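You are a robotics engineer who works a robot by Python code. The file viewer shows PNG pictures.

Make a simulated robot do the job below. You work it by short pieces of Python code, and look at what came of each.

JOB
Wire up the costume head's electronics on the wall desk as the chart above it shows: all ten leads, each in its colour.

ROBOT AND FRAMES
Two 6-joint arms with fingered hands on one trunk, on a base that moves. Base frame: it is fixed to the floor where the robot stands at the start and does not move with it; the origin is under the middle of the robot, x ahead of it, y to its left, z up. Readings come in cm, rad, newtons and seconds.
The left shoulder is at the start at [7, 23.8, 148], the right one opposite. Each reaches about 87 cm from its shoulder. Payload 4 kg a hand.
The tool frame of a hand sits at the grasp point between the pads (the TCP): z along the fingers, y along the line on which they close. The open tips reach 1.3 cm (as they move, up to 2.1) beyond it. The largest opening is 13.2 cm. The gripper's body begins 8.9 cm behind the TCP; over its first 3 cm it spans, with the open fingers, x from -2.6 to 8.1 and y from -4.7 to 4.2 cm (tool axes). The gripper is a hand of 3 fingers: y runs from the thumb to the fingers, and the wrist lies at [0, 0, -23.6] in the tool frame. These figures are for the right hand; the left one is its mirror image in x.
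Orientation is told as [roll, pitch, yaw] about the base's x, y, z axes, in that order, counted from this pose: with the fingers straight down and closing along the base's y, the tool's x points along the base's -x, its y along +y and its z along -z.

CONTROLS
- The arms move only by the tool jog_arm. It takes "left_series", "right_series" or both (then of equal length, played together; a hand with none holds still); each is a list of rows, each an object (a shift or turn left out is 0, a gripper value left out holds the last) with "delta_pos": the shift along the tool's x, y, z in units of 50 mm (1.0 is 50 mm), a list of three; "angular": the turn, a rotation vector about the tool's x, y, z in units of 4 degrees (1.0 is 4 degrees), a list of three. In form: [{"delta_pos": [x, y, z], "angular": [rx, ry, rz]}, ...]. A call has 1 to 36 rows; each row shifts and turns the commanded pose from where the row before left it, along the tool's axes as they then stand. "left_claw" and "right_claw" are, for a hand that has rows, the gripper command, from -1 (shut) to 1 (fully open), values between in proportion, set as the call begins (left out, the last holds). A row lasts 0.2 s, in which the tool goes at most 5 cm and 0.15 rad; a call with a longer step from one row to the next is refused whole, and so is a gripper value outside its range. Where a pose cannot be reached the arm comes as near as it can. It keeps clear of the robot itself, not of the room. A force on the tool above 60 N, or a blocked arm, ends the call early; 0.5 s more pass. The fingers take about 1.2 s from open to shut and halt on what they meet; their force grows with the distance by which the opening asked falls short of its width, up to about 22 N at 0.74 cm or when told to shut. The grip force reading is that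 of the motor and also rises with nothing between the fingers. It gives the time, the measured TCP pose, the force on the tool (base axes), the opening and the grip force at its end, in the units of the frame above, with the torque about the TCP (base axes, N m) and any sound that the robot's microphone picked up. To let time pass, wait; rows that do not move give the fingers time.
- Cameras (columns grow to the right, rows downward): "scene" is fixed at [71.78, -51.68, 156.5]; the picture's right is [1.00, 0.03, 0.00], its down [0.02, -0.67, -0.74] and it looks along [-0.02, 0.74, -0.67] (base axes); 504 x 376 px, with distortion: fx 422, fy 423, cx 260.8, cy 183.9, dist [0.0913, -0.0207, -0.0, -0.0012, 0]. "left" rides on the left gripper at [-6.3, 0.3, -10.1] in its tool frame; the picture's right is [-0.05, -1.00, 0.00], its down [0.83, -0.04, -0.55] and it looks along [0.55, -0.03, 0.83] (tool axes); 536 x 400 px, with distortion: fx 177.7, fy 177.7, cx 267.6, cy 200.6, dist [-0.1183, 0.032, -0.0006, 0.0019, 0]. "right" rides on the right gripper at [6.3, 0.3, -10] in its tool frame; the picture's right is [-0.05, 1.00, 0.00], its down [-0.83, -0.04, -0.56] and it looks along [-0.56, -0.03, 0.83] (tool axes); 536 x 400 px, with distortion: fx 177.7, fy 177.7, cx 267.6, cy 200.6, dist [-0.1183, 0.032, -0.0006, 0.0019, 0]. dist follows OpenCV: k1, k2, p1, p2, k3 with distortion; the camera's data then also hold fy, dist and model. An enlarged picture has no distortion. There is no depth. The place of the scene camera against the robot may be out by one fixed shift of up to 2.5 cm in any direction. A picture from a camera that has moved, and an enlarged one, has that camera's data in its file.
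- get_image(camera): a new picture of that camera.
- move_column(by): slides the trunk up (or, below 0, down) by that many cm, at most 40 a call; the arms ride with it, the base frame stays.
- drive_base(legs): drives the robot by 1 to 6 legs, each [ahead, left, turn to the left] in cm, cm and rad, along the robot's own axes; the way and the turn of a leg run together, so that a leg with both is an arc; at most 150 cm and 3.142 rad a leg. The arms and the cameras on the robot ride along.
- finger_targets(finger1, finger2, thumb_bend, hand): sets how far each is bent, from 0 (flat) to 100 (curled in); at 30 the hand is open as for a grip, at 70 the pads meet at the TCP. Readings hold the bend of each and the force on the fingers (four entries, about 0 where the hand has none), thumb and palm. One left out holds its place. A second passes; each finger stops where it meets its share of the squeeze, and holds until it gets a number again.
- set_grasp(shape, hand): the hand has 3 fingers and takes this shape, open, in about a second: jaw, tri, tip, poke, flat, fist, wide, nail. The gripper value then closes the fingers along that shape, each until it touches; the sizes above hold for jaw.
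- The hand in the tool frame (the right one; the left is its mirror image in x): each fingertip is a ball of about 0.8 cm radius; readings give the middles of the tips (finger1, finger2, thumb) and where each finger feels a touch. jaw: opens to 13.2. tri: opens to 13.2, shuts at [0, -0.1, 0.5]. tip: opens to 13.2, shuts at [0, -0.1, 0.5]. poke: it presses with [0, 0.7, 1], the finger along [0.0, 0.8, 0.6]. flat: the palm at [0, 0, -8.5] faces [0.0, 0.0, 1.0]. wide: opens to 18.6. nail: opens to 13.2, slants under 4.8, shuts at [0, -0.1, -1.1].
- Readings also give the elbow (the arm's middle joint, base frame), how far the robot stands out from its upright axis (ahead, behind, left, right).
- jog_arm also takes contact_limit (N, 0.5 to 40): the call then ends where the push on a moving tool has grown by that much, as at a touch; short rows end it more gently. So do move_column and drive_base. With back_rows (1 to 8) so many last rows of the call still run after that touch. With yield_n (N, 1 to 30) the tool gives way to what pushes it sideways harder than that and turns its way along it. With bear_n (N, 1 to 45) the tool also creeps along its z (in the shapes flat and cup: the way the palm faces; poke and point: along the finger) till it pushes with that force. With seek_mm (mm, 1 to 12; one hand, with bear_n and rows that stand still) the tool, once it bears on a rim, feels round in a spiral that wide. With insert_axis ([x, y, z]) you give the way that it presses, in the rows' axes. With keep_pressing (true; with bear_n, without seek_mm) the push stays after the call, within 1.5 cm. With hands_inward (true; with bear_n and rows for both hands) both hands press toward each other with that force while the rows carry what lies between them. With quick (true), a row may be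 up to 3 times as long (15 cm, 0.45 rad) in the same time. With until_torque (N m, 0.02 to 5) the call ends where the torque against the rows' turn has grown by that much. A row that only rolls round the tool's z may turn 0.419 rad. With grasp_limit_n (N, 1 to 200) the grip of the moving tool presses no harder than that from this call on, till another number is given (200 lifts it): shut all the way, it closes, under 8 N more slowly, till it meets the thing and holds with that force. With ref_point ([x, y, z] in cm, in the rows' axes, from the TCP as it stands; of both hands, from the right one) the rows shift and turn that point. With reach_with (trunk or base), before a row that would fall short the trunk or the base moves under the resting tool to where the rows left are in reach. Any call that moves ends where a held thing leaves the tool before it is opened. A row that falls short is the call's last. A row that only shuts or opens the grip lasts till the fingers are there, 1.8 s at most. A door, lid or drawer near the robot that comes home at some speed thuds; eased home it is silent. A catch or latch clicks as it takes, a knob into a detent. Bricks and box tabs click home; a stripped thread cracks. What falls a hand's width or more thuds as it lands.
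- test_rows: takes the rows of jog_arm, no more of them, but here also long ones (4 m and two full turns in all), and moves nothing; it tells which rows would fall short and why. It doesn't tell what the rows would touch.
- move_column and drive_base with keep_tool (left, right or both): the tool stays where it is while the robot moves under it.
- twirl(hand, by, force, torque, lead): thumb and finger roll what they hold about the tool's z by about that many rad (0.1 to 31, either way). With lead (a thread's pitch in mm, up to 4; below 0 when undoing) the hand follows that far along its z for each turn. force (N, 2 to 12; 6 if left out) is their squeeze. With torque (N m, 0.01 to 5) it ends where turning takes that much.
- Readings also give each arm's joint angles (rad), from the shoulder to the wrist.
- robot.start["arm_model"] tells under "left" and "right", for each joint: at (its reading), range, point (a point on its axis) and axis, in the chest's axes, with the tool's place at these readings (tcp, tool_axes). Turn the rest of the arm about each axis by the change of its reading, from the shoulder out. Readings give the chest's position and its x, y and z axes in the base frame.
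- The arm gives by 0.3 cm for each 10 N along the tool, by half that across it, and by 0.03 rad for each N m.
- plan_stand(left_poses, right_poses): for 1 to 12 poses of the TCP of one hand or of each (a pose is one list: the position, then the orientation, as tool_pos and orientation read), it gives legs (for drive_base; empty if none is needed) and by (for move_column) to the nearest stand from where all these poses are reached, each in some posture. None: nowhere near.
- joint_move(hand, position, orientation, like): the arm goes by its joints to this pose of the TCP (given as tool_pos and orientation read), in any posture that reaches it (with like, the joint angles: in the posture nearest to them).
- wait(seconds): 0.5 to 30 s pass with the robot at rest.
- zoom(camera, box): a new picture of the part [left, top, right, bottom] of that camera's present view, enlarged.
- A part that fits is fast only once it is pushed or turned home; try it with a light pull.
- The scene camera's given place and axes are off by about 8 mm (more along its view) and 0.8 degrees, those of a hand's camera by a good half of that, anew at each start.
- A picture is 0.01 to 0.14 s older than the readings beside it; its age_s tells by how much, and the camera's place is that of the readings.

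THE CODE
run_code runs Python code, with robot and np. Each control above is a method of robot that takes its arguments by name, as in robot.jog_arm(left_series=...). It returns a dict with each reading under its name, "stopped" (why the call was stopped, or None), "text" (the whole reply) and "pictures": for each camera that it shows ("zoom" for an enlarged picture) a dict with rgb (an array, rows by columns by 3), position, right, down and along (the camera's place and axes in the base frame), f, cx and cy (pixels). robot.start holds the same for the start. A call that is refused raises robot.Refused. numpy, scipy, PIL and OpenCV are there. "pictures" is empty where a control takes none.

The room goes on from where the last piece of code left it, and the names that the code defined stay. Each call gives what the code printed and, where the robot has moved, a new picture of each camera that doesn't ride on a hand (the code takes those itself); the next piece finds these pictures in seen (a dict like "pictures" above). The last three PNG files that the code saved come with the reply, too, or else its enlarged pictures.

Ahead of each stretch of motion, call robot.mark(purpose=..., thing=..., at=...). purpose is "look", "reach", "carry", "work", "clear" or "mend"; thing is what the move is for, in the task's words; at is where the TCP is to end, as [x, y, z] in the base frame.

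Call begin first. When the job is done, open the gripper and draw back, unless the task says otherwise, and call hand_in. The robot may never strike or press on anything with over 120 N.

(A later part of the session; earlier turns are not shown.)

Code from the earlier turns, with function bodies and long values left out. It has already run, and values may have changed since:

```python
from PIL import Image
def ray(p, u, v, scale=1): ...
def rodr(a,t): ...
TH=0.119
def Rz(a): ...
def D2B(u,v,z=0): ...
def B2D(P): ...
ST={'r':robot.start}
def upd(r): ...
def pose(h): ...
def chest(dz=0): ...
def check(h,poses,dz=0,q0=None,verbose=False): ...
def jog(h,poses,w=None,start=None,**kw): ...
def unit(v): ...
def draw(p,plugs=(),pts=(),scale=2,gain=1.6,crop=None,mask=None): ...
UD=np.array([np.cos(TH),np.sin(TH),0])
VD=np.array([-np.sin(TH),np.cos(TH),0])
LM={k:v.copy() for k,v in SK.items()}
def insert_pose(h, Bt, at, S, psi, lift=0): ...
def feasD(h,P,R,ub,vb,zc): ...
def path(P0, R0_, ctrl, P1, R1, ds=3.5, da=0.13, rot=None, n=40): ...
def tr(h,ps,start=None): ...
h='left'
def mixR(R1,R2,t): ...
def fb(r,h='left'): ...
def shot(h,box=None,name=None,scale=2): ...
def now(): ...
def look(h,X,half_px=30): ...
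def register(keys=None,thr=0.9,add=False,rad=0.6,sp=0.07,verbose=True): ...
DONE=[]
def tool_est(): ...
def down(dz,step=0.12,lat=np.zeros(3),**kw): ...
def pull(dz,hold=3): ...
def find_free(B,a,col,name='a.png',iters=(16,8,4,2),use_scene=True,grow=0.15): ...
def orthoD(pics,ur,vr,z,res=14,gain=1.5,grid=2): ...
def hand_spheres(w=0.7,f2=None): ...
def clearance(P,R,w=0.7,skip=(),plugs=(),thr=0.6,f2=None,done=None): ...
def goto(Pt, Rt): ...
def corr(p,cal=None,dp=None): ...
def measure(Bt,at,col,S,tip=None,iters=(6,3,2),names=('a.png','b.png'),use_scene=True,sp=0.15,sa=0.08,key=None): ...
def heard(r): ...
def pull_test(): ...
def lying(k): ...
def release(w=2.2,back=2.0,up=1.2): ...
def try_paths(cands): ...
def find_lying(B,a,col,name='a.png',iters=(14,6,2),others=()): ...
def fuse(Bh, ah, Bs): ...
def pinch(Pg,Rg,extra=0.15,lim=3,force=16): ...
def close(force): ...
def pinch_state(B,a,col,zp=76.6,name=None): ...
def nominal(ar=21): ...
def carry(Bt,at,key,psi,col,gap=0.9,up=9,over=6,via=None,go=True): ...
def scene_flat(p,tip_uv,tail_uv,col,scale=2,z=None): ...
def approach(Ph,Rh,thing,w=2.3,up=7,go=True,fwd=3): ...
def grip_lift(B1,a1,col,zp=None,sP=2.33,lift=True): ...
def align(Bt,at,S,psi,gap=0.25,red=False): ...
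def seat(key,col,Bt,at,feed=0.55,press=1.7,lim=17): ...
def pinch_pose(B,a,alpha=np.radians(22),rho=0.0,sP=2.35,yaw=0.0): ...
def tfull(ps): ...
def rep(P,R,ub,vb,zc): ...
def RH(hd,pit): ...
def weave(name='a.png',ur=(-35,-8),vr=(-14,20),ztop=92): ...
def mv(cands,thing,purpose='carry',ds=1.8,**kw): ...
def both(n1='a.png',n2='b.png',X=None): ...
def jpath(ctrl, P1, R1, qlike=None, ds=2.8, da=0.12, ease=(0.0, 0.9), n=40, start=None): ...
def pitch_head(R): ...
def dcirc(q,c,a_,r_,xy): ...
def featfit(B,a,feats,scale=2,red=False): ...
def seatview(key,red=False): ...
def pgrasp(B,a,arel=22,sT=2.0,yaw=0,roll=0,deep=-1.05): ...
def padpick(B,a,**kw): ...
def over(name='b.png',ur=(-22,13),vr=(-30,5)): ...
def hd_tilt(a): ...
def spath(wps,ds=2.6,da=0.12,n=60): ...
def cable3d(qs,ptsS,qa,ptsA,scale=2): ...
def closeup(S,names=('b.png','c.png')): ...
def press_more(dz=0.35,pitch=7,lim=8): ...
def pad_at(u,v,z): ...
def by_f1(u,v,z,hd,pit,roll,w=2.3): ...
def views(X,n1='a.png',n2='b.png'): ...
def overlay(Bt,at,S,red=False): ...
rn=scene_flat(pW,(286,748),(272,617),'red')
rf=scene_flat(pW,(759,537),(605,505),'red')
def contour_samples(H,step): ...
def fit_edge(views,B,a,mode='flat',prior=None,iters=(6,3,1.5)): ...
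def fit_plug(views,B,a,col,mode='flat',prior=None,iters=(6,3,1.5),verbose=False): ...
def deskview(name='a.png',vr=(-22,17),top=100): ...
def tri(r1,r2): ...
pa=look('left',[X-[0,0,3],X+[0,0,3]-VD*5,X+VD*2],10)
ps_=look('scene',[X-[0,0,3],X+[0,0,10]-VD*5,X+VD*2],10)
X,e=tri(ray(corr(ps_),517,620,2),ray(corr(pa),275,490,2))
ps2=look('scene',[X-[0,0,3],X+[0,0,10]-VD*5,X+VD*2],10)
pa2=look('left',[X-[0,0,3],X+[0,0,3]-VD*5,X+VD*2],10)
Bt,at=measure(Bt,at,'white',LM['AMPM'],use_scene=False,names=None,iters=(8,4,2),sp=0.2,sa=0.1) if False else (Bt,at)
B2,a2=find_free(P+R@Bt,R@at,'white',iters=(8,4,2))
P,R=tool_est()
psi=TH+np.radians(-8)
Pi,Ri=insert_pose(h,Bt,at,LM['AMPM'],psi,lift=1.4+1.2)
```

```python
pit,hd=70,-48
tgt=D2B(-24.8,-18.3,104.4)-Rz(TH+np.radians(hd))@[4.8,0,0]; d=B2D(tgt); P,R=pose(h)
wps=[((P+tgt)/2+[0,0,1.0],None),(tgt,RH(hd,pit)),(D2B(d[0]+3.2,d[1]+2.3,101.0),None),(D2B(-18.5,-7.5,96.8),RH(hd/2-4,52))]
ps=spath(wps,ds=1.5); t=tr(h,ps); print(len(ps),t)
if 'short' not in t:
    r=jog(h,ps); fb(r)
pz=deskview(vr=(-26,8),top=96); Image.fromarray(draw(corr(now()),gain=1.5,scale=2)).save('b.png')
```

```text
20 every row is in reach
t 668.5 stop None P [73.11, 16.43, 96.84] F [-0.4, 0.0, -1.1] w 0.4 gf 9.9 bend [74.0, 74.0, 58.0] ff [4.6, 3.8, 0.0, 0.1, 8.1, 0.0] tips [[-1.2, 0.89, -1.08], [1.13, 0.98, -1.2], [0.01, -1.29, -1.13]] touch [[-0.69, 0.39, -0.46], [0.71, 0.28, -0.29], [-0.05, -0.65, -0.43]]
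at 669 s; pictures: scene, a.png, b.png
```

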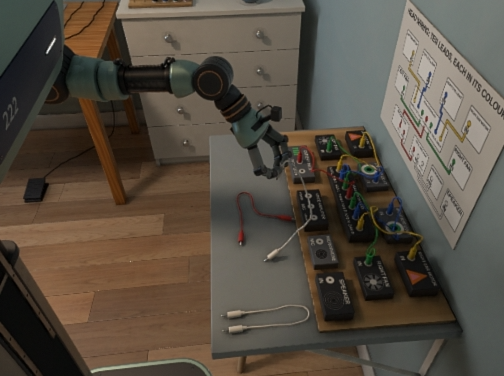

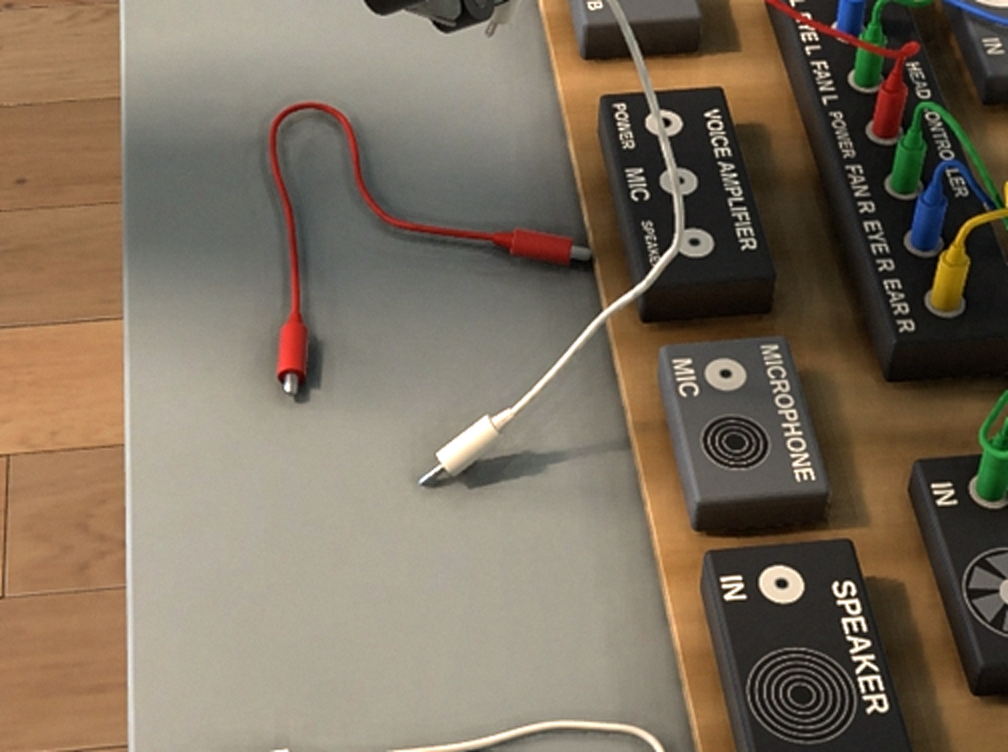

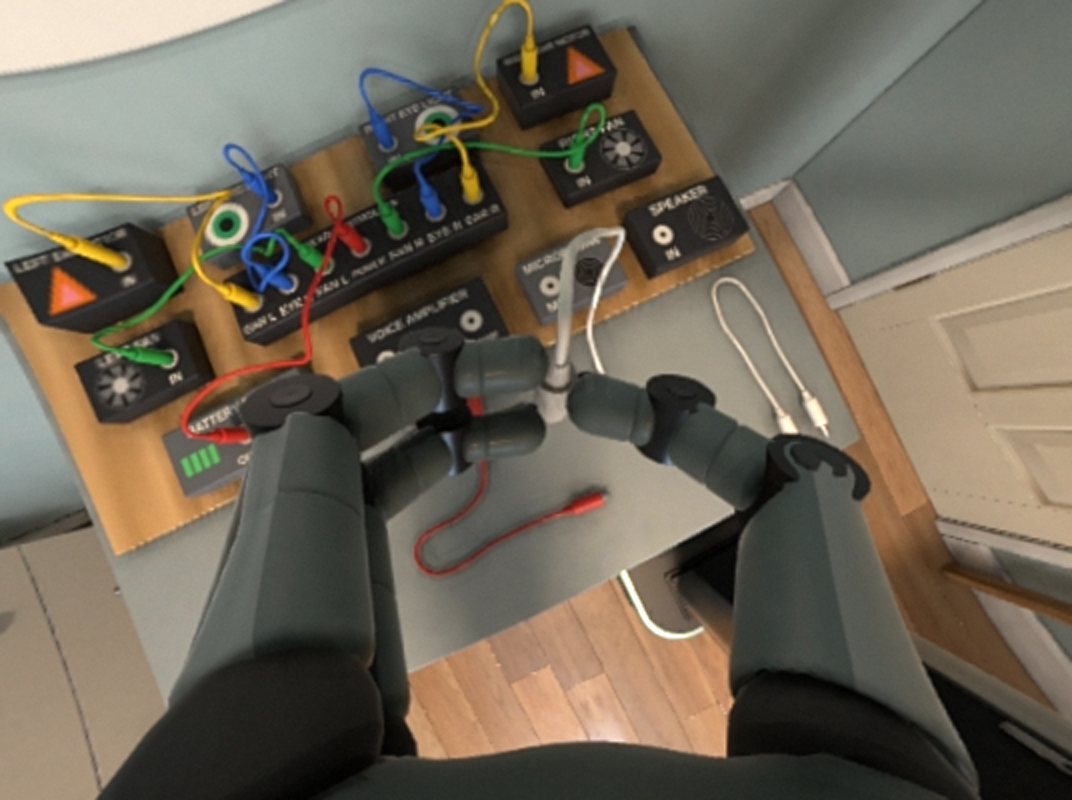

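```python
r=upd(robot.move_column(by=-9.5)); fb(r)
at=unit(np.array([-0.865,-0.0,-0.5])); Bt=np.array([1.68,-0.2,0.55])
Pi,Ri=insert_pose(h,Bt,at,LM['AMPM'],psi,lift=1.4+1.1); P,R=pose(h)
ps=path(P,R,[Pi+[0,0,3]-UD*1.5-VD*1],Pi,Ri,ds=1.8); t=tr(h,ps); print(len(ps),t,check(h,ps),[(i,clearance(p,r_,0.6,thr=1.0)) for i,(p,r_) in enumerate(ps) if clearance(p,r_,0.6,thr=1.0)])
if 'short' not in t:
    r=jog(h,ps); fb(r)
    register(add=True,sp=0.15)
    Bt2,at2=measure(Bt,at,'white',LM['AMPM'],iters=(8,4,2),sp=0.25,sa=0.12)
    closeup(LM['AMPM'])
```

```text
t 670.5 stop None P [73.11, 16.48, 87.24] F [-0.1, 1.1, -0.2] w 0.4 gf 10.1 bend [74.0, 74.0, 58.0] ff [4.6, 3.7, 0.1, 0.1, 8.2, 0.0] tips [[-1.2, 0.89, -1.08], [1.13, 0.98, -1.2], [0.01, -1.29, -1.13]] touch [[-0.78, 0.4, -0.5], [0.76, 0.28, -0.38], [0.02, -0.68, -0.45]]
7 every row is in reach (np.float64(0.0), np.float64(0.503), np.float64(0.16), array([-0.29,  0.27,  0.  ,  1.65,  0.58, -0.33,  1.22])) []
t 673.4 stop None P [81.29, 23.1, 83.88] F [0.2, 0.2, 0.1] w 0.39 gf 9.5 bend [74.0, 74.0, 58.0] ff [4.7, 3.5, 0.0, 0.0, 8.0, 0.0] tips [[-1.2, 0.89, -1.08], [1.13, 0.98, -1.2], [0.01, -1.29, -1.13]] touch [[-0.76, 0.43, -0.42], [0.66, 0.31, -0.3], [0.02, -0.68, -0.53]]
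reg {'SPK': [0.15, 0.04]} dp [-0.13 -0.04 -0.  ]
pin tip - socket (u,v,z) [ 0.41 -0.03  1.28] axis [-0.14  0.03  0.99] e 0.10 tool [ 1.39 -0.21  0.82] [-0.79  0.01 -0.62]
at 674 s; pictures: scene, a.png, b.png, c.png
```

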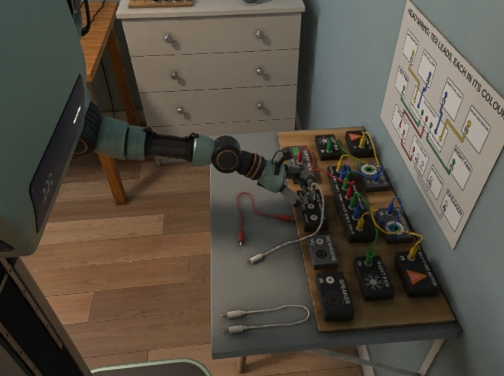

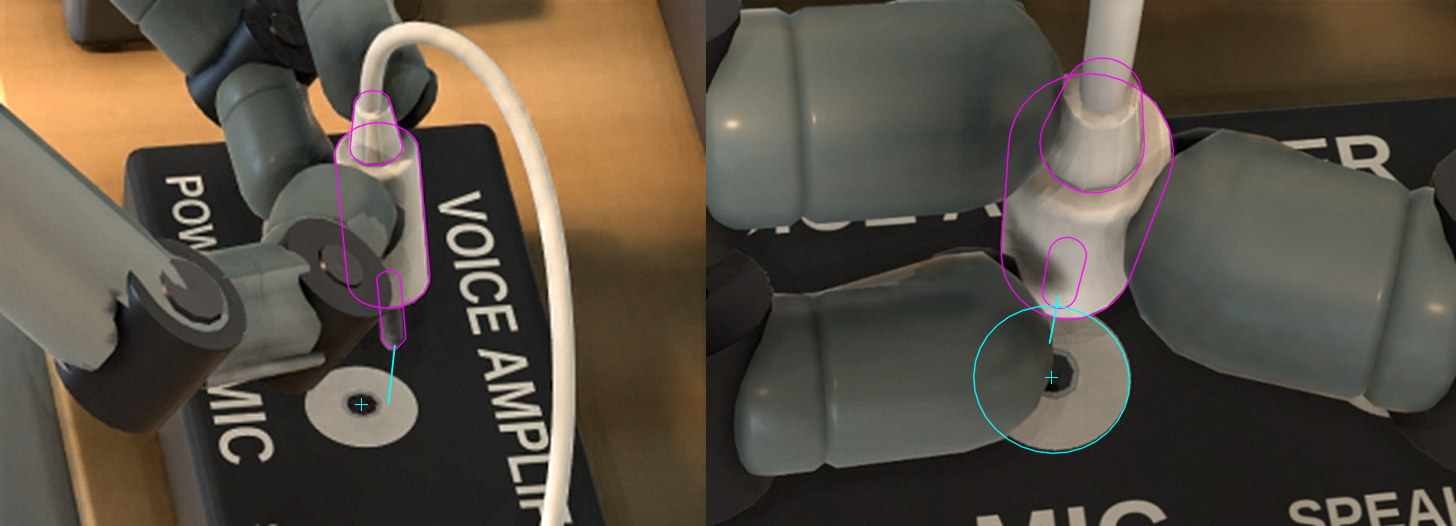

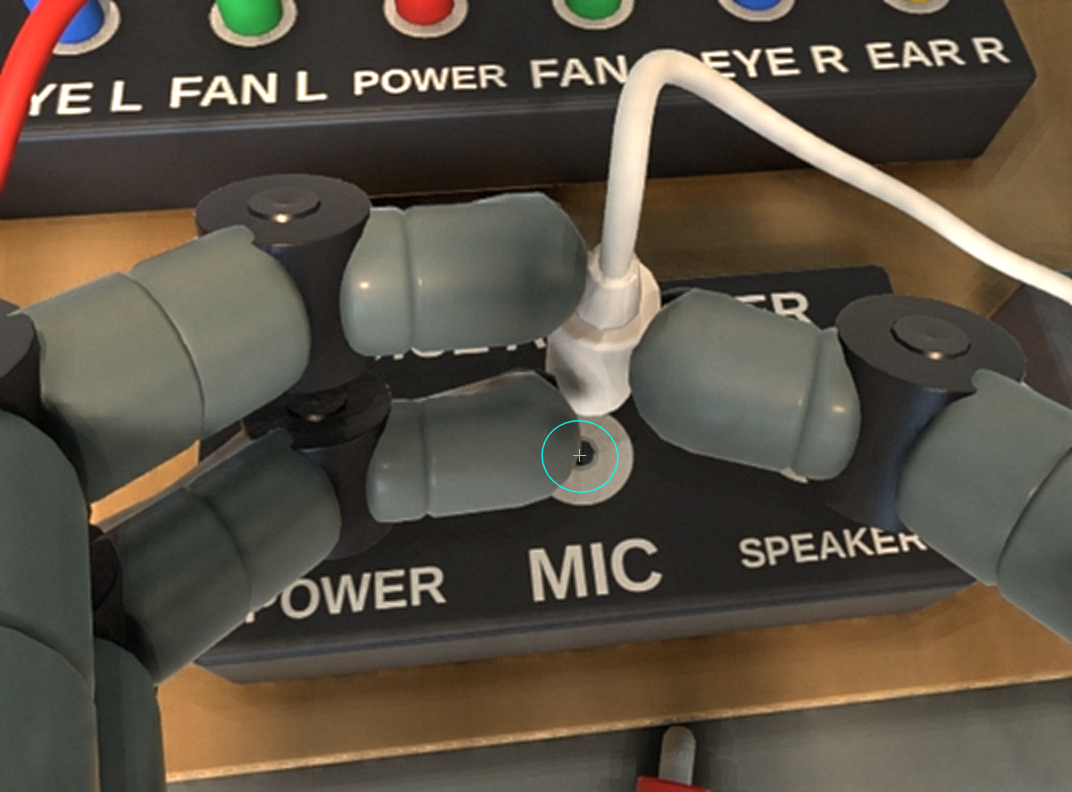

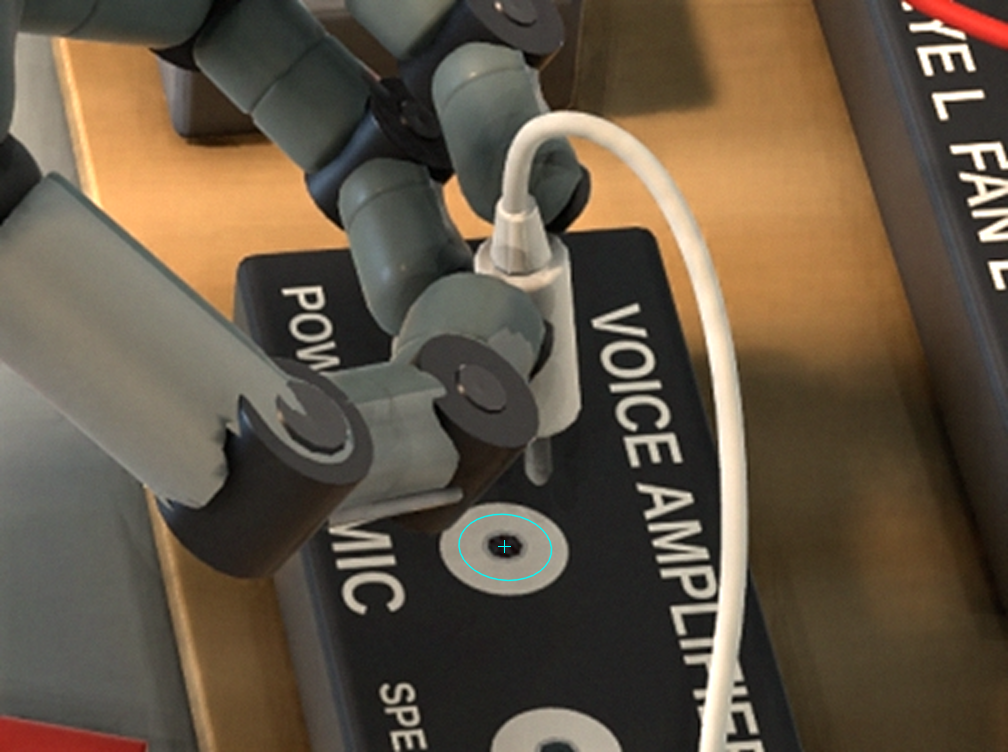

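```python
Bt,at=Bt2,at2
r=align(Bt,at,LM['AMPM'],psi,gap=0.3); fb(r)
register(add=False,sp=0.15)
Bt,at=measure(Bt,at,'white',LM['AMPM'],iters=(6,3,2),sp=0.2,sa=0.1)
```

```text
t 674.7 stop None P [81.27, 23.09, 82.85] F [0.0, 1.0, -0.2] w 0.38 gf 10.0 bend [74.0, 75.0, 58.0] ff [5.9, 2.9, 0.0, 0.0, 8.1, 0.1] tips [[-1.18, 0.87, -1.19], [1.18, 0.69, -1.14], [0.01, -1.29, -1.13]] touch [[-0.68, 0.44, -0.54], [0.65, 0.2, -0.43], [-0.06, -0.65, -0.49]]
reg {'SPK': [0.06, 0.08]} dp [-0.07 -0.03  0.03]
pin tip - socket (u,v,z) [0.28 0.05 0.38] axis [-0.08 -0.03  1.  ] e 0.11 tool [ 1.28 -0.14  0.9 ] [-0.74 -0.03 -0.67]
at 675 s; pictures: scene, a.png
```

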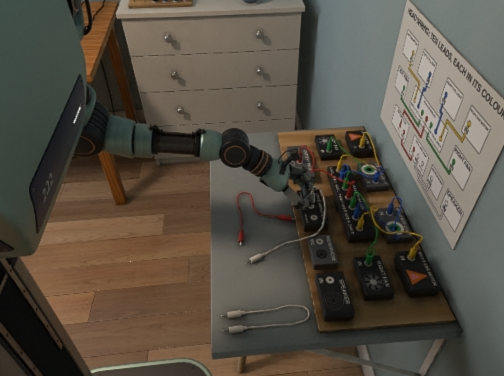

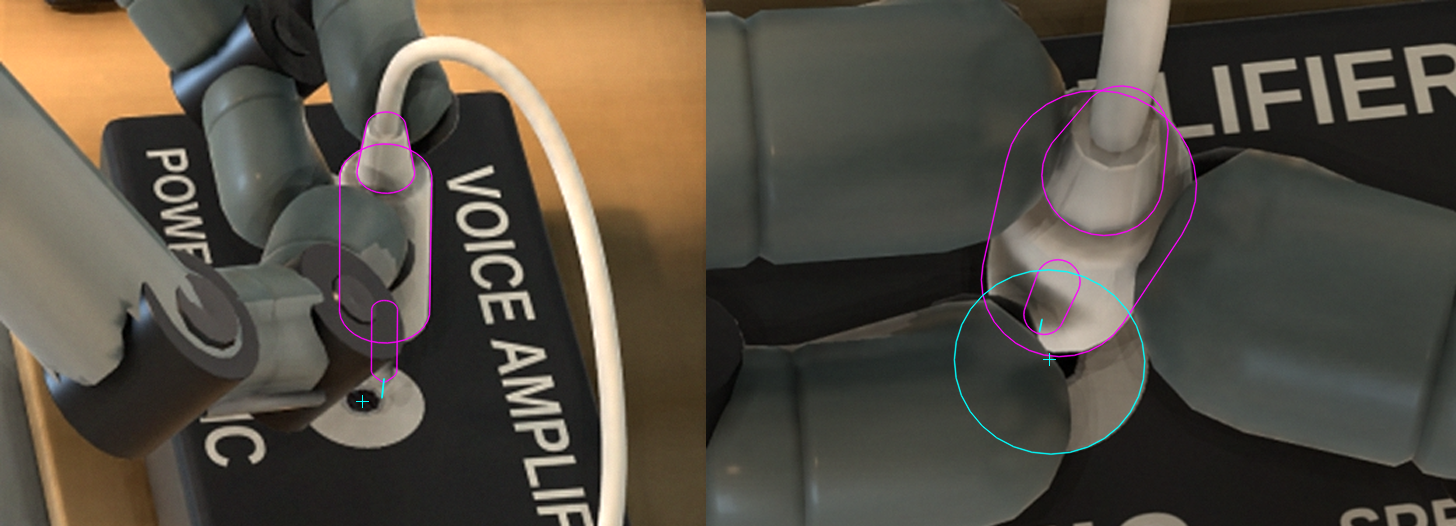

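```python
def rot_plug(Bt,at,deg,piv=np.array([-0.35,-0.15,-0.5])):
    Q=rodr(np.array([0,1.,0]),-np.radians(deg)); return piv+Q@(Bt-piv),Q@at
Bp,ap=rot_plug(Bt,at,2.0); print(Bp,ap)
Pi,Ri=insert_pose(h,Bp,ap,LM['AMPM'],psi,lift=1.4); Pc,Rc=goto(Pi,Ri); P,R=pose(h); Tt=Bt-at*1.4
print(clearance(Pi-[0,0,1.4],Ri,0.4))
Rm=mixR(R,Rc,0.5); T0=P+R@Tt; T1=Pc+Rc@Tt+[0,0,0.3]
ps=[((T0+T1)/2-Rm@Tt,Rm),(Pc+[0,0,0.3],Rc)]+[(Pc+[0,0,z],Rc) for z in (0.15,-0.05,-0.25,-0.45,-0.6)]
robot.mark(purpose='work',thing='white plug into amplifier MIC',at=(Pc-[0,0,1.4]).tolist())
r=jog(h,ps,contact_limit=3.5); fb(r); print('z rel',pose(h)[0][2]-Pc[2])
register(add=False,sp=0.15)
Bt2,at2=measure(Bp,ap,'white',LM['AMPM'],iters=(6,3,2),sp=0.2,sa=0.1)
```

```text
[ 1.23 -0.14  0.96] [-0.72 -0.03 -0.7 ]
{'amp': 0.46}
t 677.1 stop stopped in row 7 (left hand): the force on the tool changed by as much as was asked; the commanded pose now lies on the row's line, as far along as the tool got P [81.16, 23.01, 81.99] F [0.7, -1.3, 1.3] w 0.2 gf 13.9 bend [74.0, 78.0, 89.0] ff [10.9, 0.0, 0.0, 0.0, 11.2, 0.1] tips [[-1.23, 1.02, -1.13], [1.27, 0.25, -1.4], [0.0, -1.07, -1.14]] touch [[-0.68, 0.47, -0.51], None, [-0.17, -0.46, -0.44]]
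  >> ["stopped in row 7 (left hand): the force on the tool changed by as much as was asked; the commanded pose now lies on the row's line, as far along as the tool got"]
z rel -0.4634477835070072
reg {'SPK': [0.03, 0.05]} dp [-0.03 -0.02  0.02]
pin tip - socket (u,v,z) [ 0.04 -0.01 -0.43] axis [0.02 0.04 1.  ] e 0.06 tool [ 1.21 -0.06  0.92] [-0.73  0.02 -0.69]
at 677 s; pictures: scene, a.png
```

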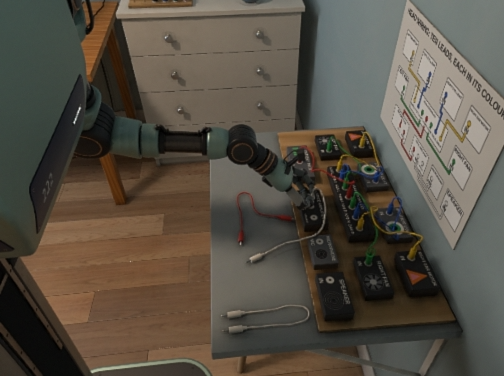

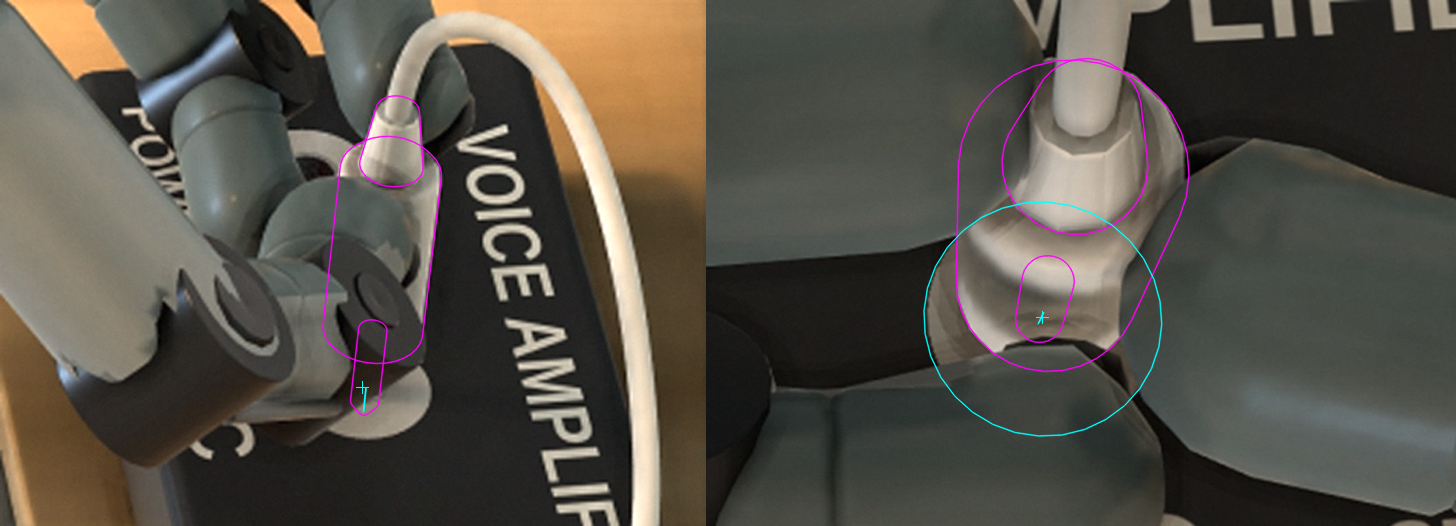

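```python
Bt,at=Bt2,at2; z0=pose(h)[0][2]
r=down(1.9,step=0.15,lat=np.array([0.02,-0.04,0]),contact_limit=17,left_claw=-1,grasp_limit_n=200); fb(r); print('depth',z0-pose(h)[0][2]+0.43)
ok=any('snap' in x for x in heard(r))
def pull_test():
    r=ST['r']; F=r.get('left_mean force',r['left_force'])[2]; z0=pose(h)[0][2]
    r=pull(max(F,0)/22+0.08); F=r['left_mean force'][2]
    if F>-1.8: r=pull((F+2.8)/18); F=r['left_mean force'][2]
    print('pull F %.1f moved %.2f'%(F,pose(h)[0][2]-z0),heard(r)); return F
if ok: F=pull_test()
seatview('AMPM',False)
```

```text
t 679.9 stop None P [81.31, 22.75, 81.09] F [-2.0, -1.4, 15.4] w 0.14 gf 21.9 bend [74.0, 80.0, 90.0] ff [21.9, 0.1, 0.1, 0.1, 21.3, 0.1] tips [[-1.21, 1.08, -1.21], [1.21, -0.05, -1.56], [0.04, -1.18, -1.29]] touch [[-0.71, 0.49, -0.65], None, [-0.05, -0.4, -0.54]]
  >> ['heard: snap']
depth 1.3299999999999914
pull F -2.5 moved 0.02 []
at 683 s; pictures: scene, a.png
```

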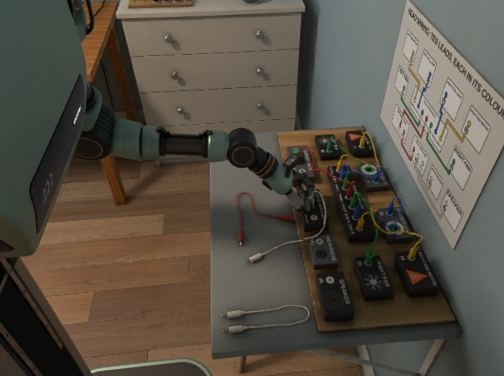

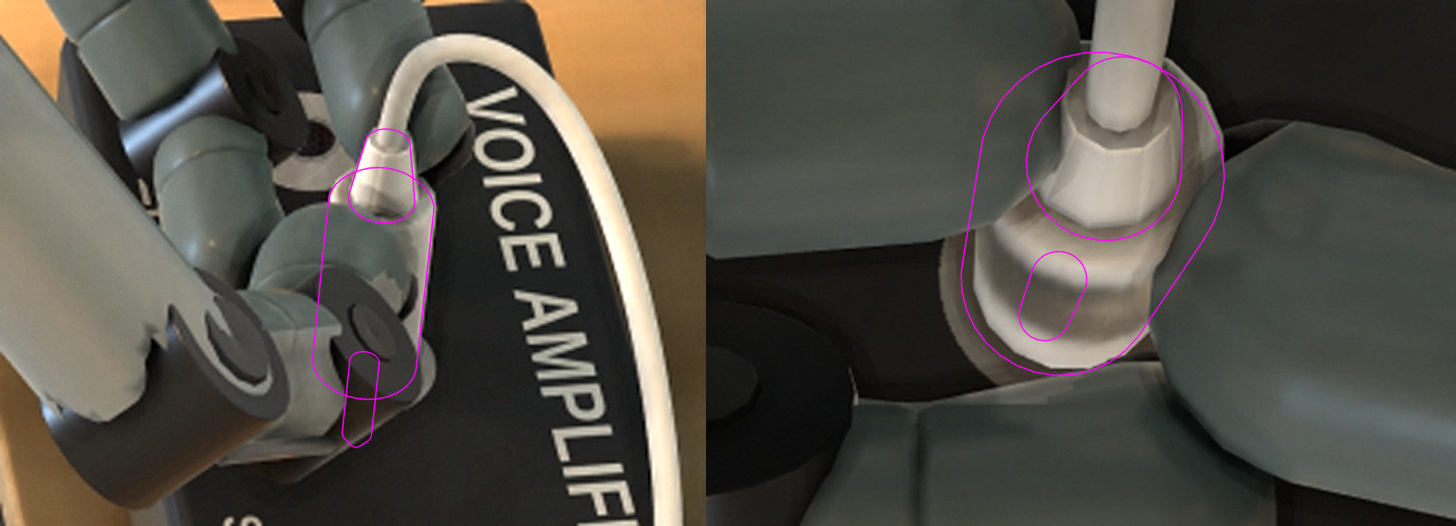

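```python
DONE.append('AMPM')
r=release(w=2.3,back=2.2,up=1.8)
seatview('AMPM',False)
pT=look('scene',[D2B(-29,-20,76),D2B(-29,-8,76),D2B(-12,-8,79),D2B(-12,-20,79)],3); Image.fromarray(draw(corr(pT),gain=1.8,scale=2)).save('b.png')
over('c.png',ur=(-28,3),vr=(-24,8))
```

```text
release None [0.6, -0.6, 0.2] [0.0, 0.0, 0.0, 0.0, 0.0, 0.0] []
at 686 s; pictures: scene, a.png, b.png, c.png
```

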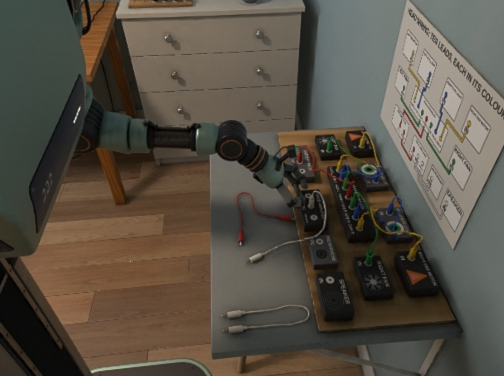

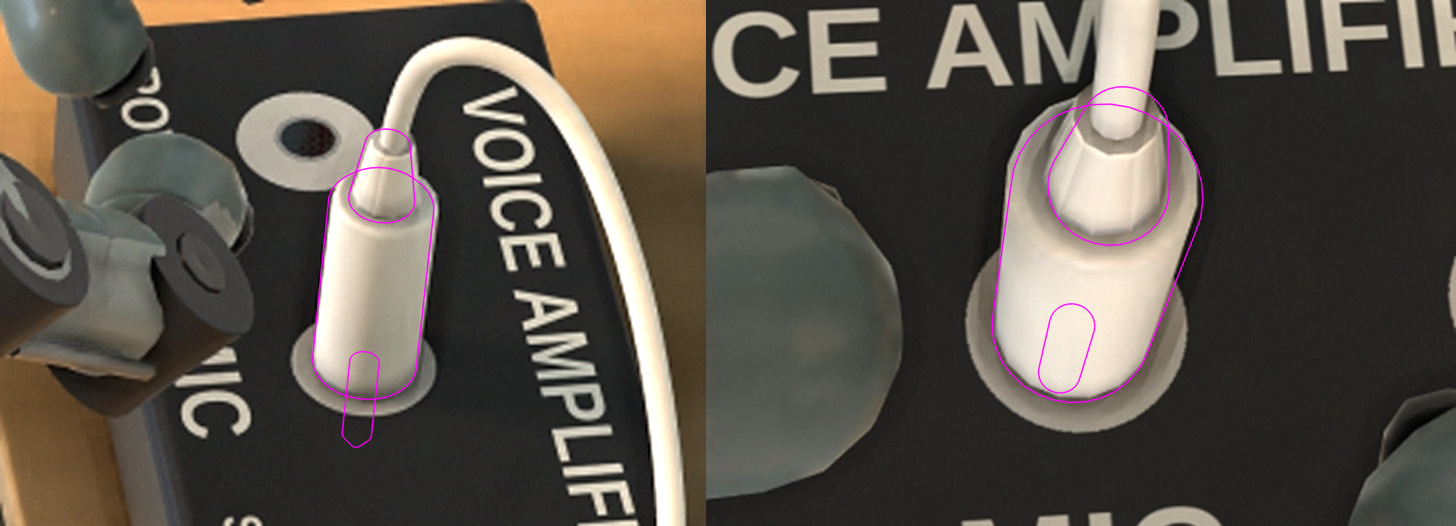

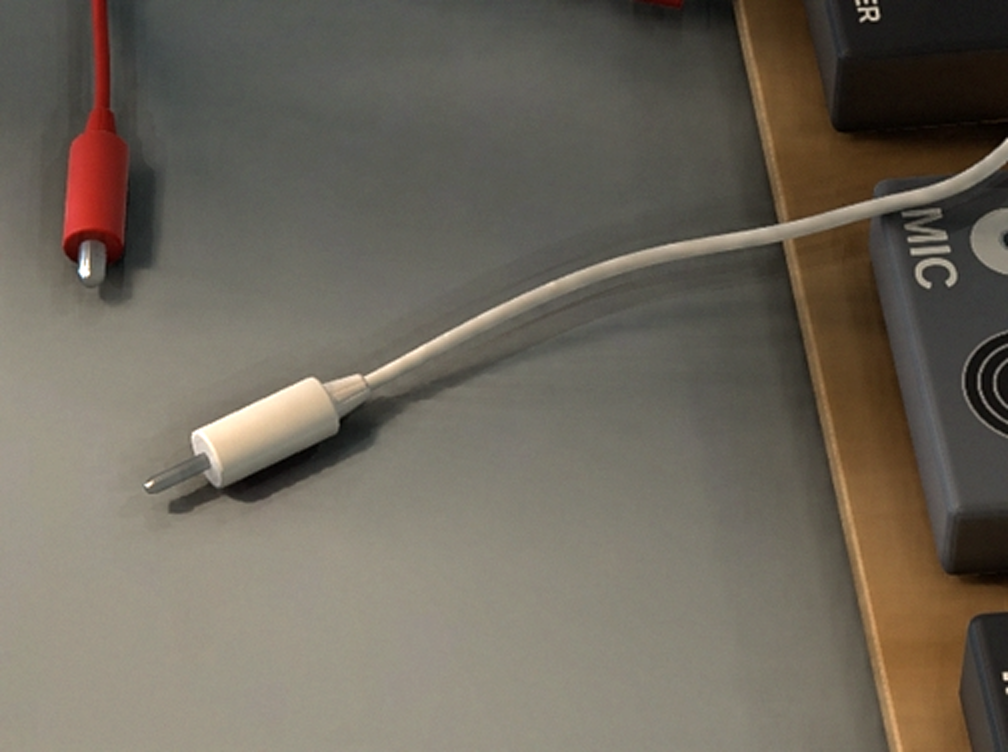

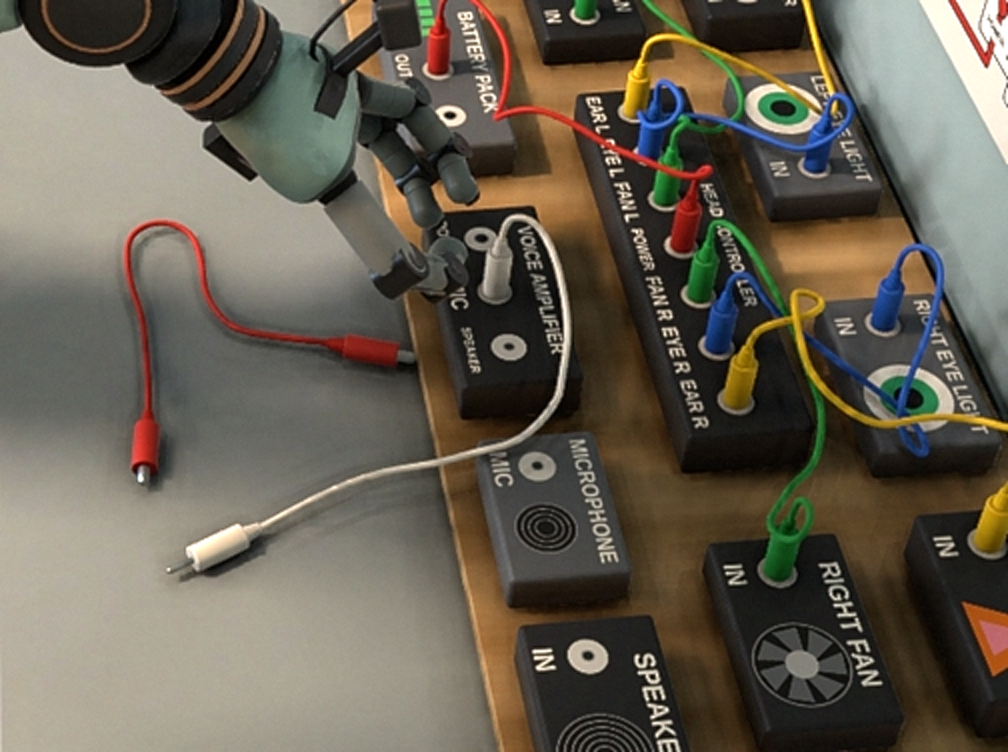

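```python
wt=scene_flat(pT,(145,490),(368,383),'white')
B,a=wt; Pg,Rg,_,_=pinch_pose(B,a,sP=2.3); zc=chest()[0][2]; print(zc)
Bn=np.array([1.6,-0.1,0.5]); an=unit(np.array([-0.87,0,-0.49]))
Prf,Rrf,_,_=pinch_pose(*rf)
for vb in (-31,-36,-40,-44):
    o=[]
    s=feasD(h,Pg,Rg,-61.2,vb,zc); o.append(('pick',np.round(s[1],1),np.round(s[0],2).tolist()))
    s=feasD(h,Prf,Rrf,-61.2,vb,zc); o.append(('rf',np.round(s[1],1),np.round(s[0],2).tolist()))
    print(vb,o)
    for z_ in (zc,129):
      o=[]
      for k,ps_ in (('MIC',0),('MIC',15),('OUTB',24),('AMPP',-24)):
        Pi,Ri=insert_pose(h,Bn,an,LM[k],TH+np.radians(ps_)); s=feasD(h,Pi,Ri,-61.2,vb,z_); o.append((k,ps_,float(round(s[1],1)),s[0][[1,4,5,6]].round(2).tolist()))
      print('    ',round(z_),o)
P,R=pose(h); ps=path(P,R,[P+[0,0,5]-UD*4,Pg+[0,0,8]],Pg,Rg); print(tr(h,ps))
```

```text
scene [-26.24 -14.79  76.6 ] heading 25.0 len 5.10 (5.02) e 0.00
135.47
-31 [('pick', np.float64(0.0), [0.11, -0.07, 0.0, 1.37, 0.1, -1.83, 2.04]), ('rf', np.float64(0.0), [-0.15, 0.23, 0.0, 1.63, 0.38, -1.12, -1.97])]
     135 [('MIC', 0, 0.0, [-0.16, -0.17, -0.23, 1.59]), ('MIC', 15, 0.0, [-0.29, -1.17, -0.33, 2.56]), ('OUTB', 24, 0.0, [0.28, -0.67, -0.42, 2.68]), ('AMPP', -24, 0.0, [0.44, 1.61, -0.48, 0.2])]
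     129 [('MIC', 0, 0.0, [-0.2, -0.1, -0.42, 1.46]), ('MIC', 15, 0.0, [-0.37, -0.8, -0.42, 2.08]), ('OUTB', 24, 0.0, [0.36, -0.44, -0.6, 2.51]), ('AMPP', -24, 0.0, [0.56, 1.37, -0.47, 0.61])]
-36 [('pick', np.float64(0.0), [0.11, 0.05, 0.0, 1.38, 0.21, -1.84, 2.01]), ('rf', np.float64(0.0), [-0.14, 0.37, 0.0, 1.58, 0.53, -1.08, -1.99])]
     135 [('MIC', 0, 0.0, [-0.02, -0.02, -0.24, 1.57]), ('MIC', 15, 0.0, [-0.16, -0.94, -0.34, 2.45]), ('OUTB', 24, 0.0, [0.4, -0.59, -0.36, 2.73]), ('AMPP', -24, 0.0, [0.53, 1.83, -0.53, 0.05])]
     129 [('MIC', 0, 0.0, [-0.02, -0.01, -0.44, 1.56]), ('MIC', 15, 0.0, [-0.21, -0.63, -0.47, 2.07]), ('OUTB', 24, 0.0, [0.51, -0.36, -0.54, 2.6]), ('AMPP', -24, 0.0, [0.67, 1.66, -0.47, 0.41])]
-40 [('pick', np.float64(0.0), [0.11, 0.14, 0.0, 1.36, 0.3, -1.83, 1.99]), ('rf', np.float64(0.0), [-0.14, 0.47, 0.0, 1.52, 0.64, -1.04, -2.03])]
     135 [('MIC', 0, 0.0, [0.1, 0.11, -0.24, 1.56]), ('MIC', 15, 0.0, [-0.05, -0.79, -0.34, 2.41]), ('OUTB', 24, 0.0, [0.48, -0.55, -0.3, 2.76]), ('AMPP', -24, 0.0, [0.59, 1.97, -0.6, -0.06])]
     129 [('MIC', 0, 0.0, [0.12, 0.06, -0.43, 1.64]), ('MIC', 15, 0.0, [-0.07, -0.52, -0.5, 2.1]), ('OUTB', 24, 0.0, [0.61, -0.31, -0.48, 2.65]), ('AMPP', -24, 0.0, [0.74, 1.88, -0.5, 0.24])]
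-44 [('pick', np.float64(0.0), [0.12, 0.24, 0.0, 1.32, 0.38, -1.81, 1.96]), ('rf', np.float64(0.0), [-0.12, 0.56, 0.0, 1.44, 0.76, -1.0, -2.09])]
     135 [('MIC', 0, 0.0, [0.21, 0.25, -0.22, 1.53]), ('MIC', 15, 0.0, [0.06, -0.67, -0.34, 2.41]), ('OUTB', 24, 0.0, [0.55, -0.51, -0.22, 2.79]), ('AMPP', -24, 0.0, [0.63, 2.08, -0.68, -0.16])]
     129 [('MIC', 0, 0.0, [0.27, 0.13, -0.41, 1.71]), ('MIC', 15, 0.0, [0.08, -0.43, -0.52, 2.16]), ('OUTB', 24, 0.0, [0.69, -0.25, -0.4, 2.68]), ('AMPP', -24, 0.0, [0.79, 2.05, -0.57, 0.09])]
every row is in reach
at 686 s; pictures: scene
```

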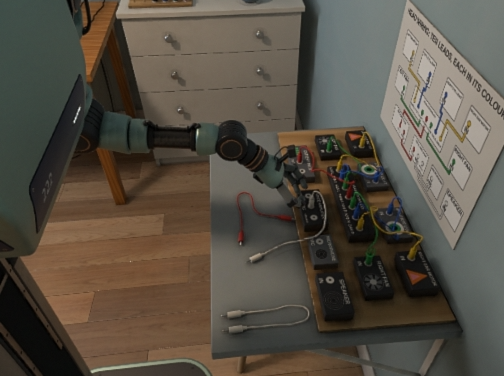

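```python
B,a=wt; Pg,Rg,_,_=pinch_pose(B,a,alpha=np.radians(17),sP=2.33)
r=approach(Pg+[0,0,3.0],Rg,'white microphone lead, free plug',up=4,fwd=4)
if r:
    register(add=False,sp=0.2)
    (wt2,)=find_lying(*wt,'white')
```

```text
rows 10 maxstep 0.2 clear []
t 688.0 stop None P [67.69, 9.21, 79.45] F [0.4, -0.3, -0.4] w 2.24 gf 0.1 bend [68.0, 69.0, 52.0] ff [0.1, 0.0, 0.0, 0.0, 0.1, 0.0] tips [[-1.25, 1.98, -1.12], [1.25, 1.87, -1.17], [0.01, -2.11, -1.19]] touch None
reg {} dp [0. 0. 0.]
white [-26.16 -14.84  76.6 ] moved [ 0.09 -0.04] heading 24.9 e 0.10
at 688 s; pictures: scene, a.png
```

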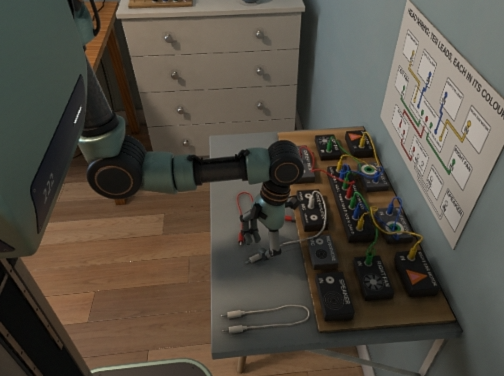

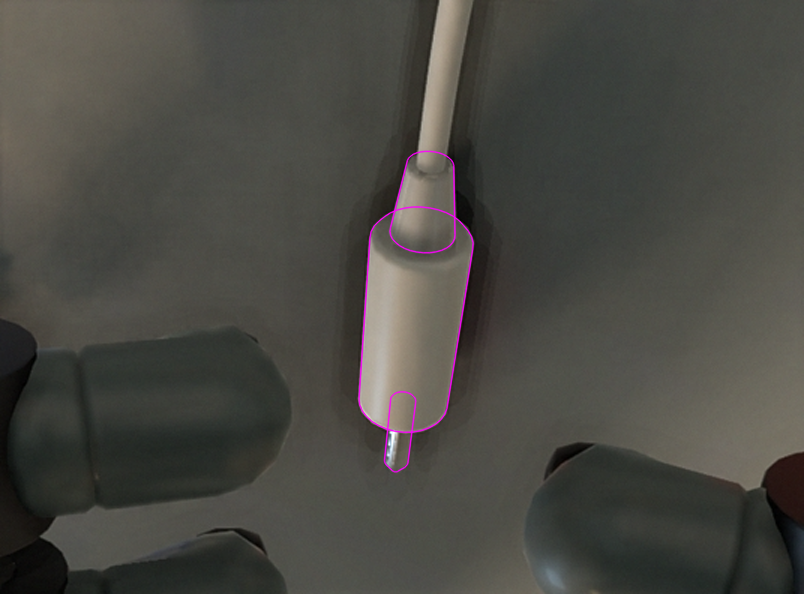

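```python
B,a=wt2
Pg,Rg,Bt,at=pinch_pose(B,a,alpha=np.radians(17),sP=2.33)
print(clearance(Pg-[0,0,0.4],Rg,2.3,plugs=[('rn',rn)]))
r=pinch(Pg,Rg,extra=0.6,lim=2.5)
B1,a1,s_,l_=pinch_state(B,a,'white',name='b.png')
if abs(l_)<0.3 and abs(s_-2.3)<0.35:
    r=grip_lift(B1,a1,'white',sP=2.3)
    P,R=tool_est(); Bt=np.array([1.7,-0.2,0.2]); at=unit(np.array([-0.92,0,-0.38]))
    B2,a2=find_free(P+R@Bt,R@at,'white',iters=(10,6,3,2))
    P,R=tool_est(); Bt,at=R.T@(B2-P),R.T@a2; print('tool',Bt,at)
```

```text
{'desk': -0.1}
t 691.2 stop None P [67.91, 9.13, 76.12] F [-0.1, 1.3, 1.8] w 2.27 gf 0.1 bend [69.0, 69.0, 52.0] ff [2.2, 0.0, 0.1, 0.1, 0.0, 0.0] tips [[-1.23, 1.81, -1.18], [1.25, 1.87, -1.17], [0.01, -2.11, -1.19]] touch [[-1.63, 1.36, -0.35], None, None]
pose err [ 0.09  0.08 -0.34]
white [-26.09 -14.84  76.6 ] moved [ 0.07 -0.01] heading 24.8 e 0.11
pinch at s 2.28 lat 0.01 dz -0.42
white [-26.09 -14.84  76.6 ] moved [-0. -0.] heading 24.9 e 0.10
pinch at s 2.28 lat 0.01 dz -0.42
t 692.8 stop None P [67.89, 9.12, 76.1] F [-0.48, 0.81, 2.14] w 0.61 gf 13.9 bend [74.0, 73.0, 58.0] ff [6.3, 6.8, 0.0, 0.0, 11.2, 0.1] tips [[-1.24, 0.97, -1.11], [1.2, 1.02, -1.12], [0.02, -1.29, -1.12]] touch [[-0.88, 0.63, -0.4], [0.71, 0.42, -0.35], [0.42, -0.76, -0.51]]
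t 694.0 stop None P [67.88, 9.2, 78.66] F [-0.1, 0.2, 0.2] w 0.52 gf 10.1 bend [74.0, 73.0, 88.0] ff [4.2, 4.7, 0.0, 0.1, 8.1, 0.1] tips [[-1.24, 0.97, -1.11], [1.25, 1.12, -0.98], [-0.05, -1.22, -1.25]] touch [[-0.83, 0.42, -0.59], [0.65, 0.64, -0.31], [0.22, -0.64, -0.5]]
plug [-26.21 -14.84  79.01] heading 25.4 tilt 3.7 tip z 78.92 e 0.14
tool [ 1.87 -0.14  0.24] [-0.93  0.01 -0.36]
at 694 s; pictures: scene, b.png, a.png
```

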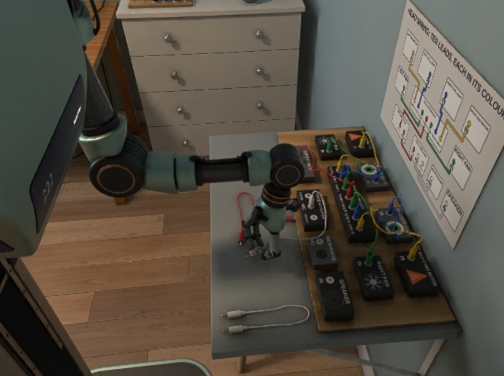

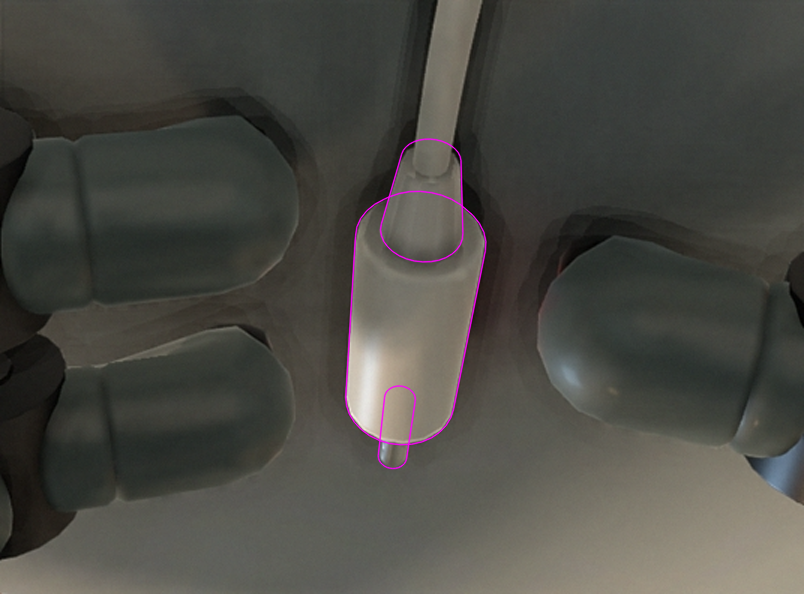

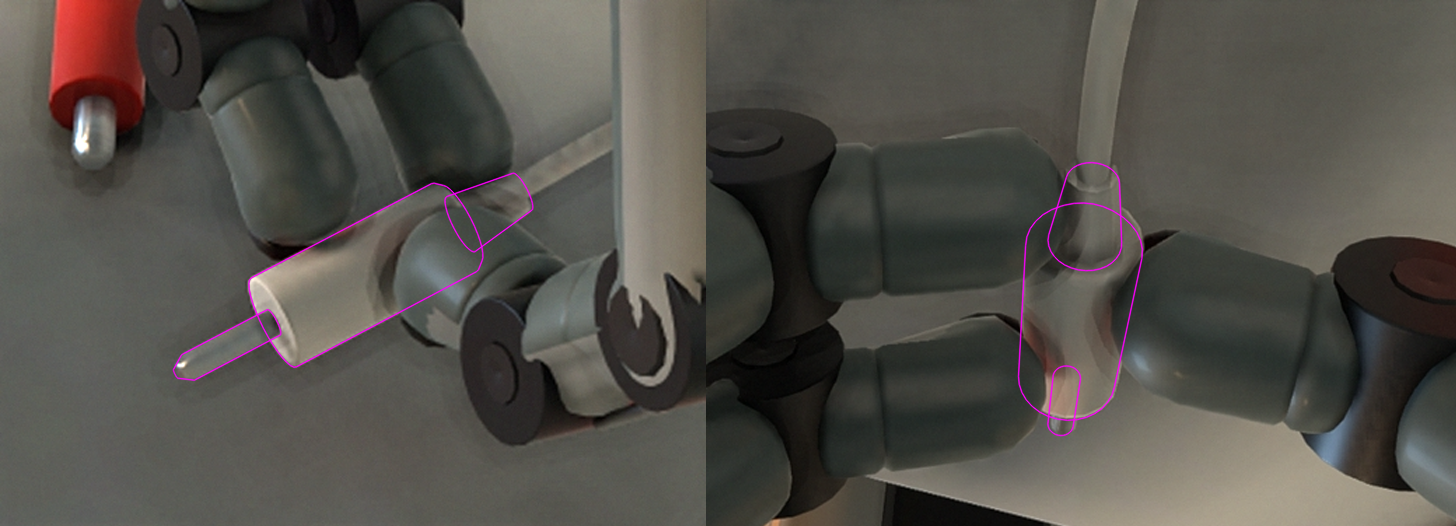

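```python
atp=unit(np.array([-0.915,0.01,-0.40])); Btp=np.array([1.83,-0.14,0.3])
for ps_ in (0,-8,-15):
    psi=TH+np.radians(ps_)
    Pi,Ri=insert_pose(h,Btp,atp,LM['MIC'],psi,lift=1.4+1.1); P,R=pose(h)
    wps=[(D2B(-22.5,-14,85),RH(18,92)),(D2B(-15,-14.5,91.5),RH(6,62)),(D2B(-9.5,-14,90.5),RH(ps_*0.7,38)),(Pi,Ri)]
    ps=spath(wps,ds=2.4); print(ps_,len(ps),tr(h,ps+[(Pi-[0,0,2.9],Ri)]),check(h,ps+[(Pi-[0,0,2.9],Ri)]),clearance(Pi-[0,0,2.5],Ri,0.6,thr=1.0))
```

```text
0 15 left hand would fall short: row 2, 3, 4, 5, 6, 7, 8, 9, 10, 11, 12, 13, 14, 15, 16 (row 2: the arm would meet the robot's body; short by 0.4 cm and 0.017 rad; another posture of the arm reaches the last pose; with reach_with the robot looks for a place from which the rows are in reach) (np.float64(0.12), np.float64(0.0), np.float64(0.35), array([-0.26, -0.13,  0.  ,  1.47, -0.47, -0.05,  1.91])) {'amp': 0.83, 'MIC': 0.28}
-8 15 left hand would fall short: row 2, 3, 4, 5, 6, 7, 8, 16 (row 2: the arm would meet the robot's body; short by 0.6 cm and 0.017 rad; another posture of the arm reaches the last pose; with reach_with the robot looks for a place from which the rows are in reach) (np.float64(0.13), np.float64(0.0), np.float64(0.42), array([-0.26, -0.05,  0.  ,  1.47,  1.06, -0.13,  0.4 ])) {'amp': 0.68, 'MIC': 0.28}
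-15 15 left hand would fall short: row 2, 3, 4, 5, 6, 7, 8 (row 2: the arm would meet the robot's body; short by 0.7 cm and 0.035 rad; another posture of the arm reaches the last pose; with reach_with the robot looks for a place from which the rows are in reach) (np.float64(0.15), np.float64(0.0), np.float64(0.45), array([-0.24,  0.01,  0.  ,  1.46,  1.3 , -0.25,  0.18])) {'amp': 0.6, 'MIC': 0.28}
at 694 s; pictures: scene
```

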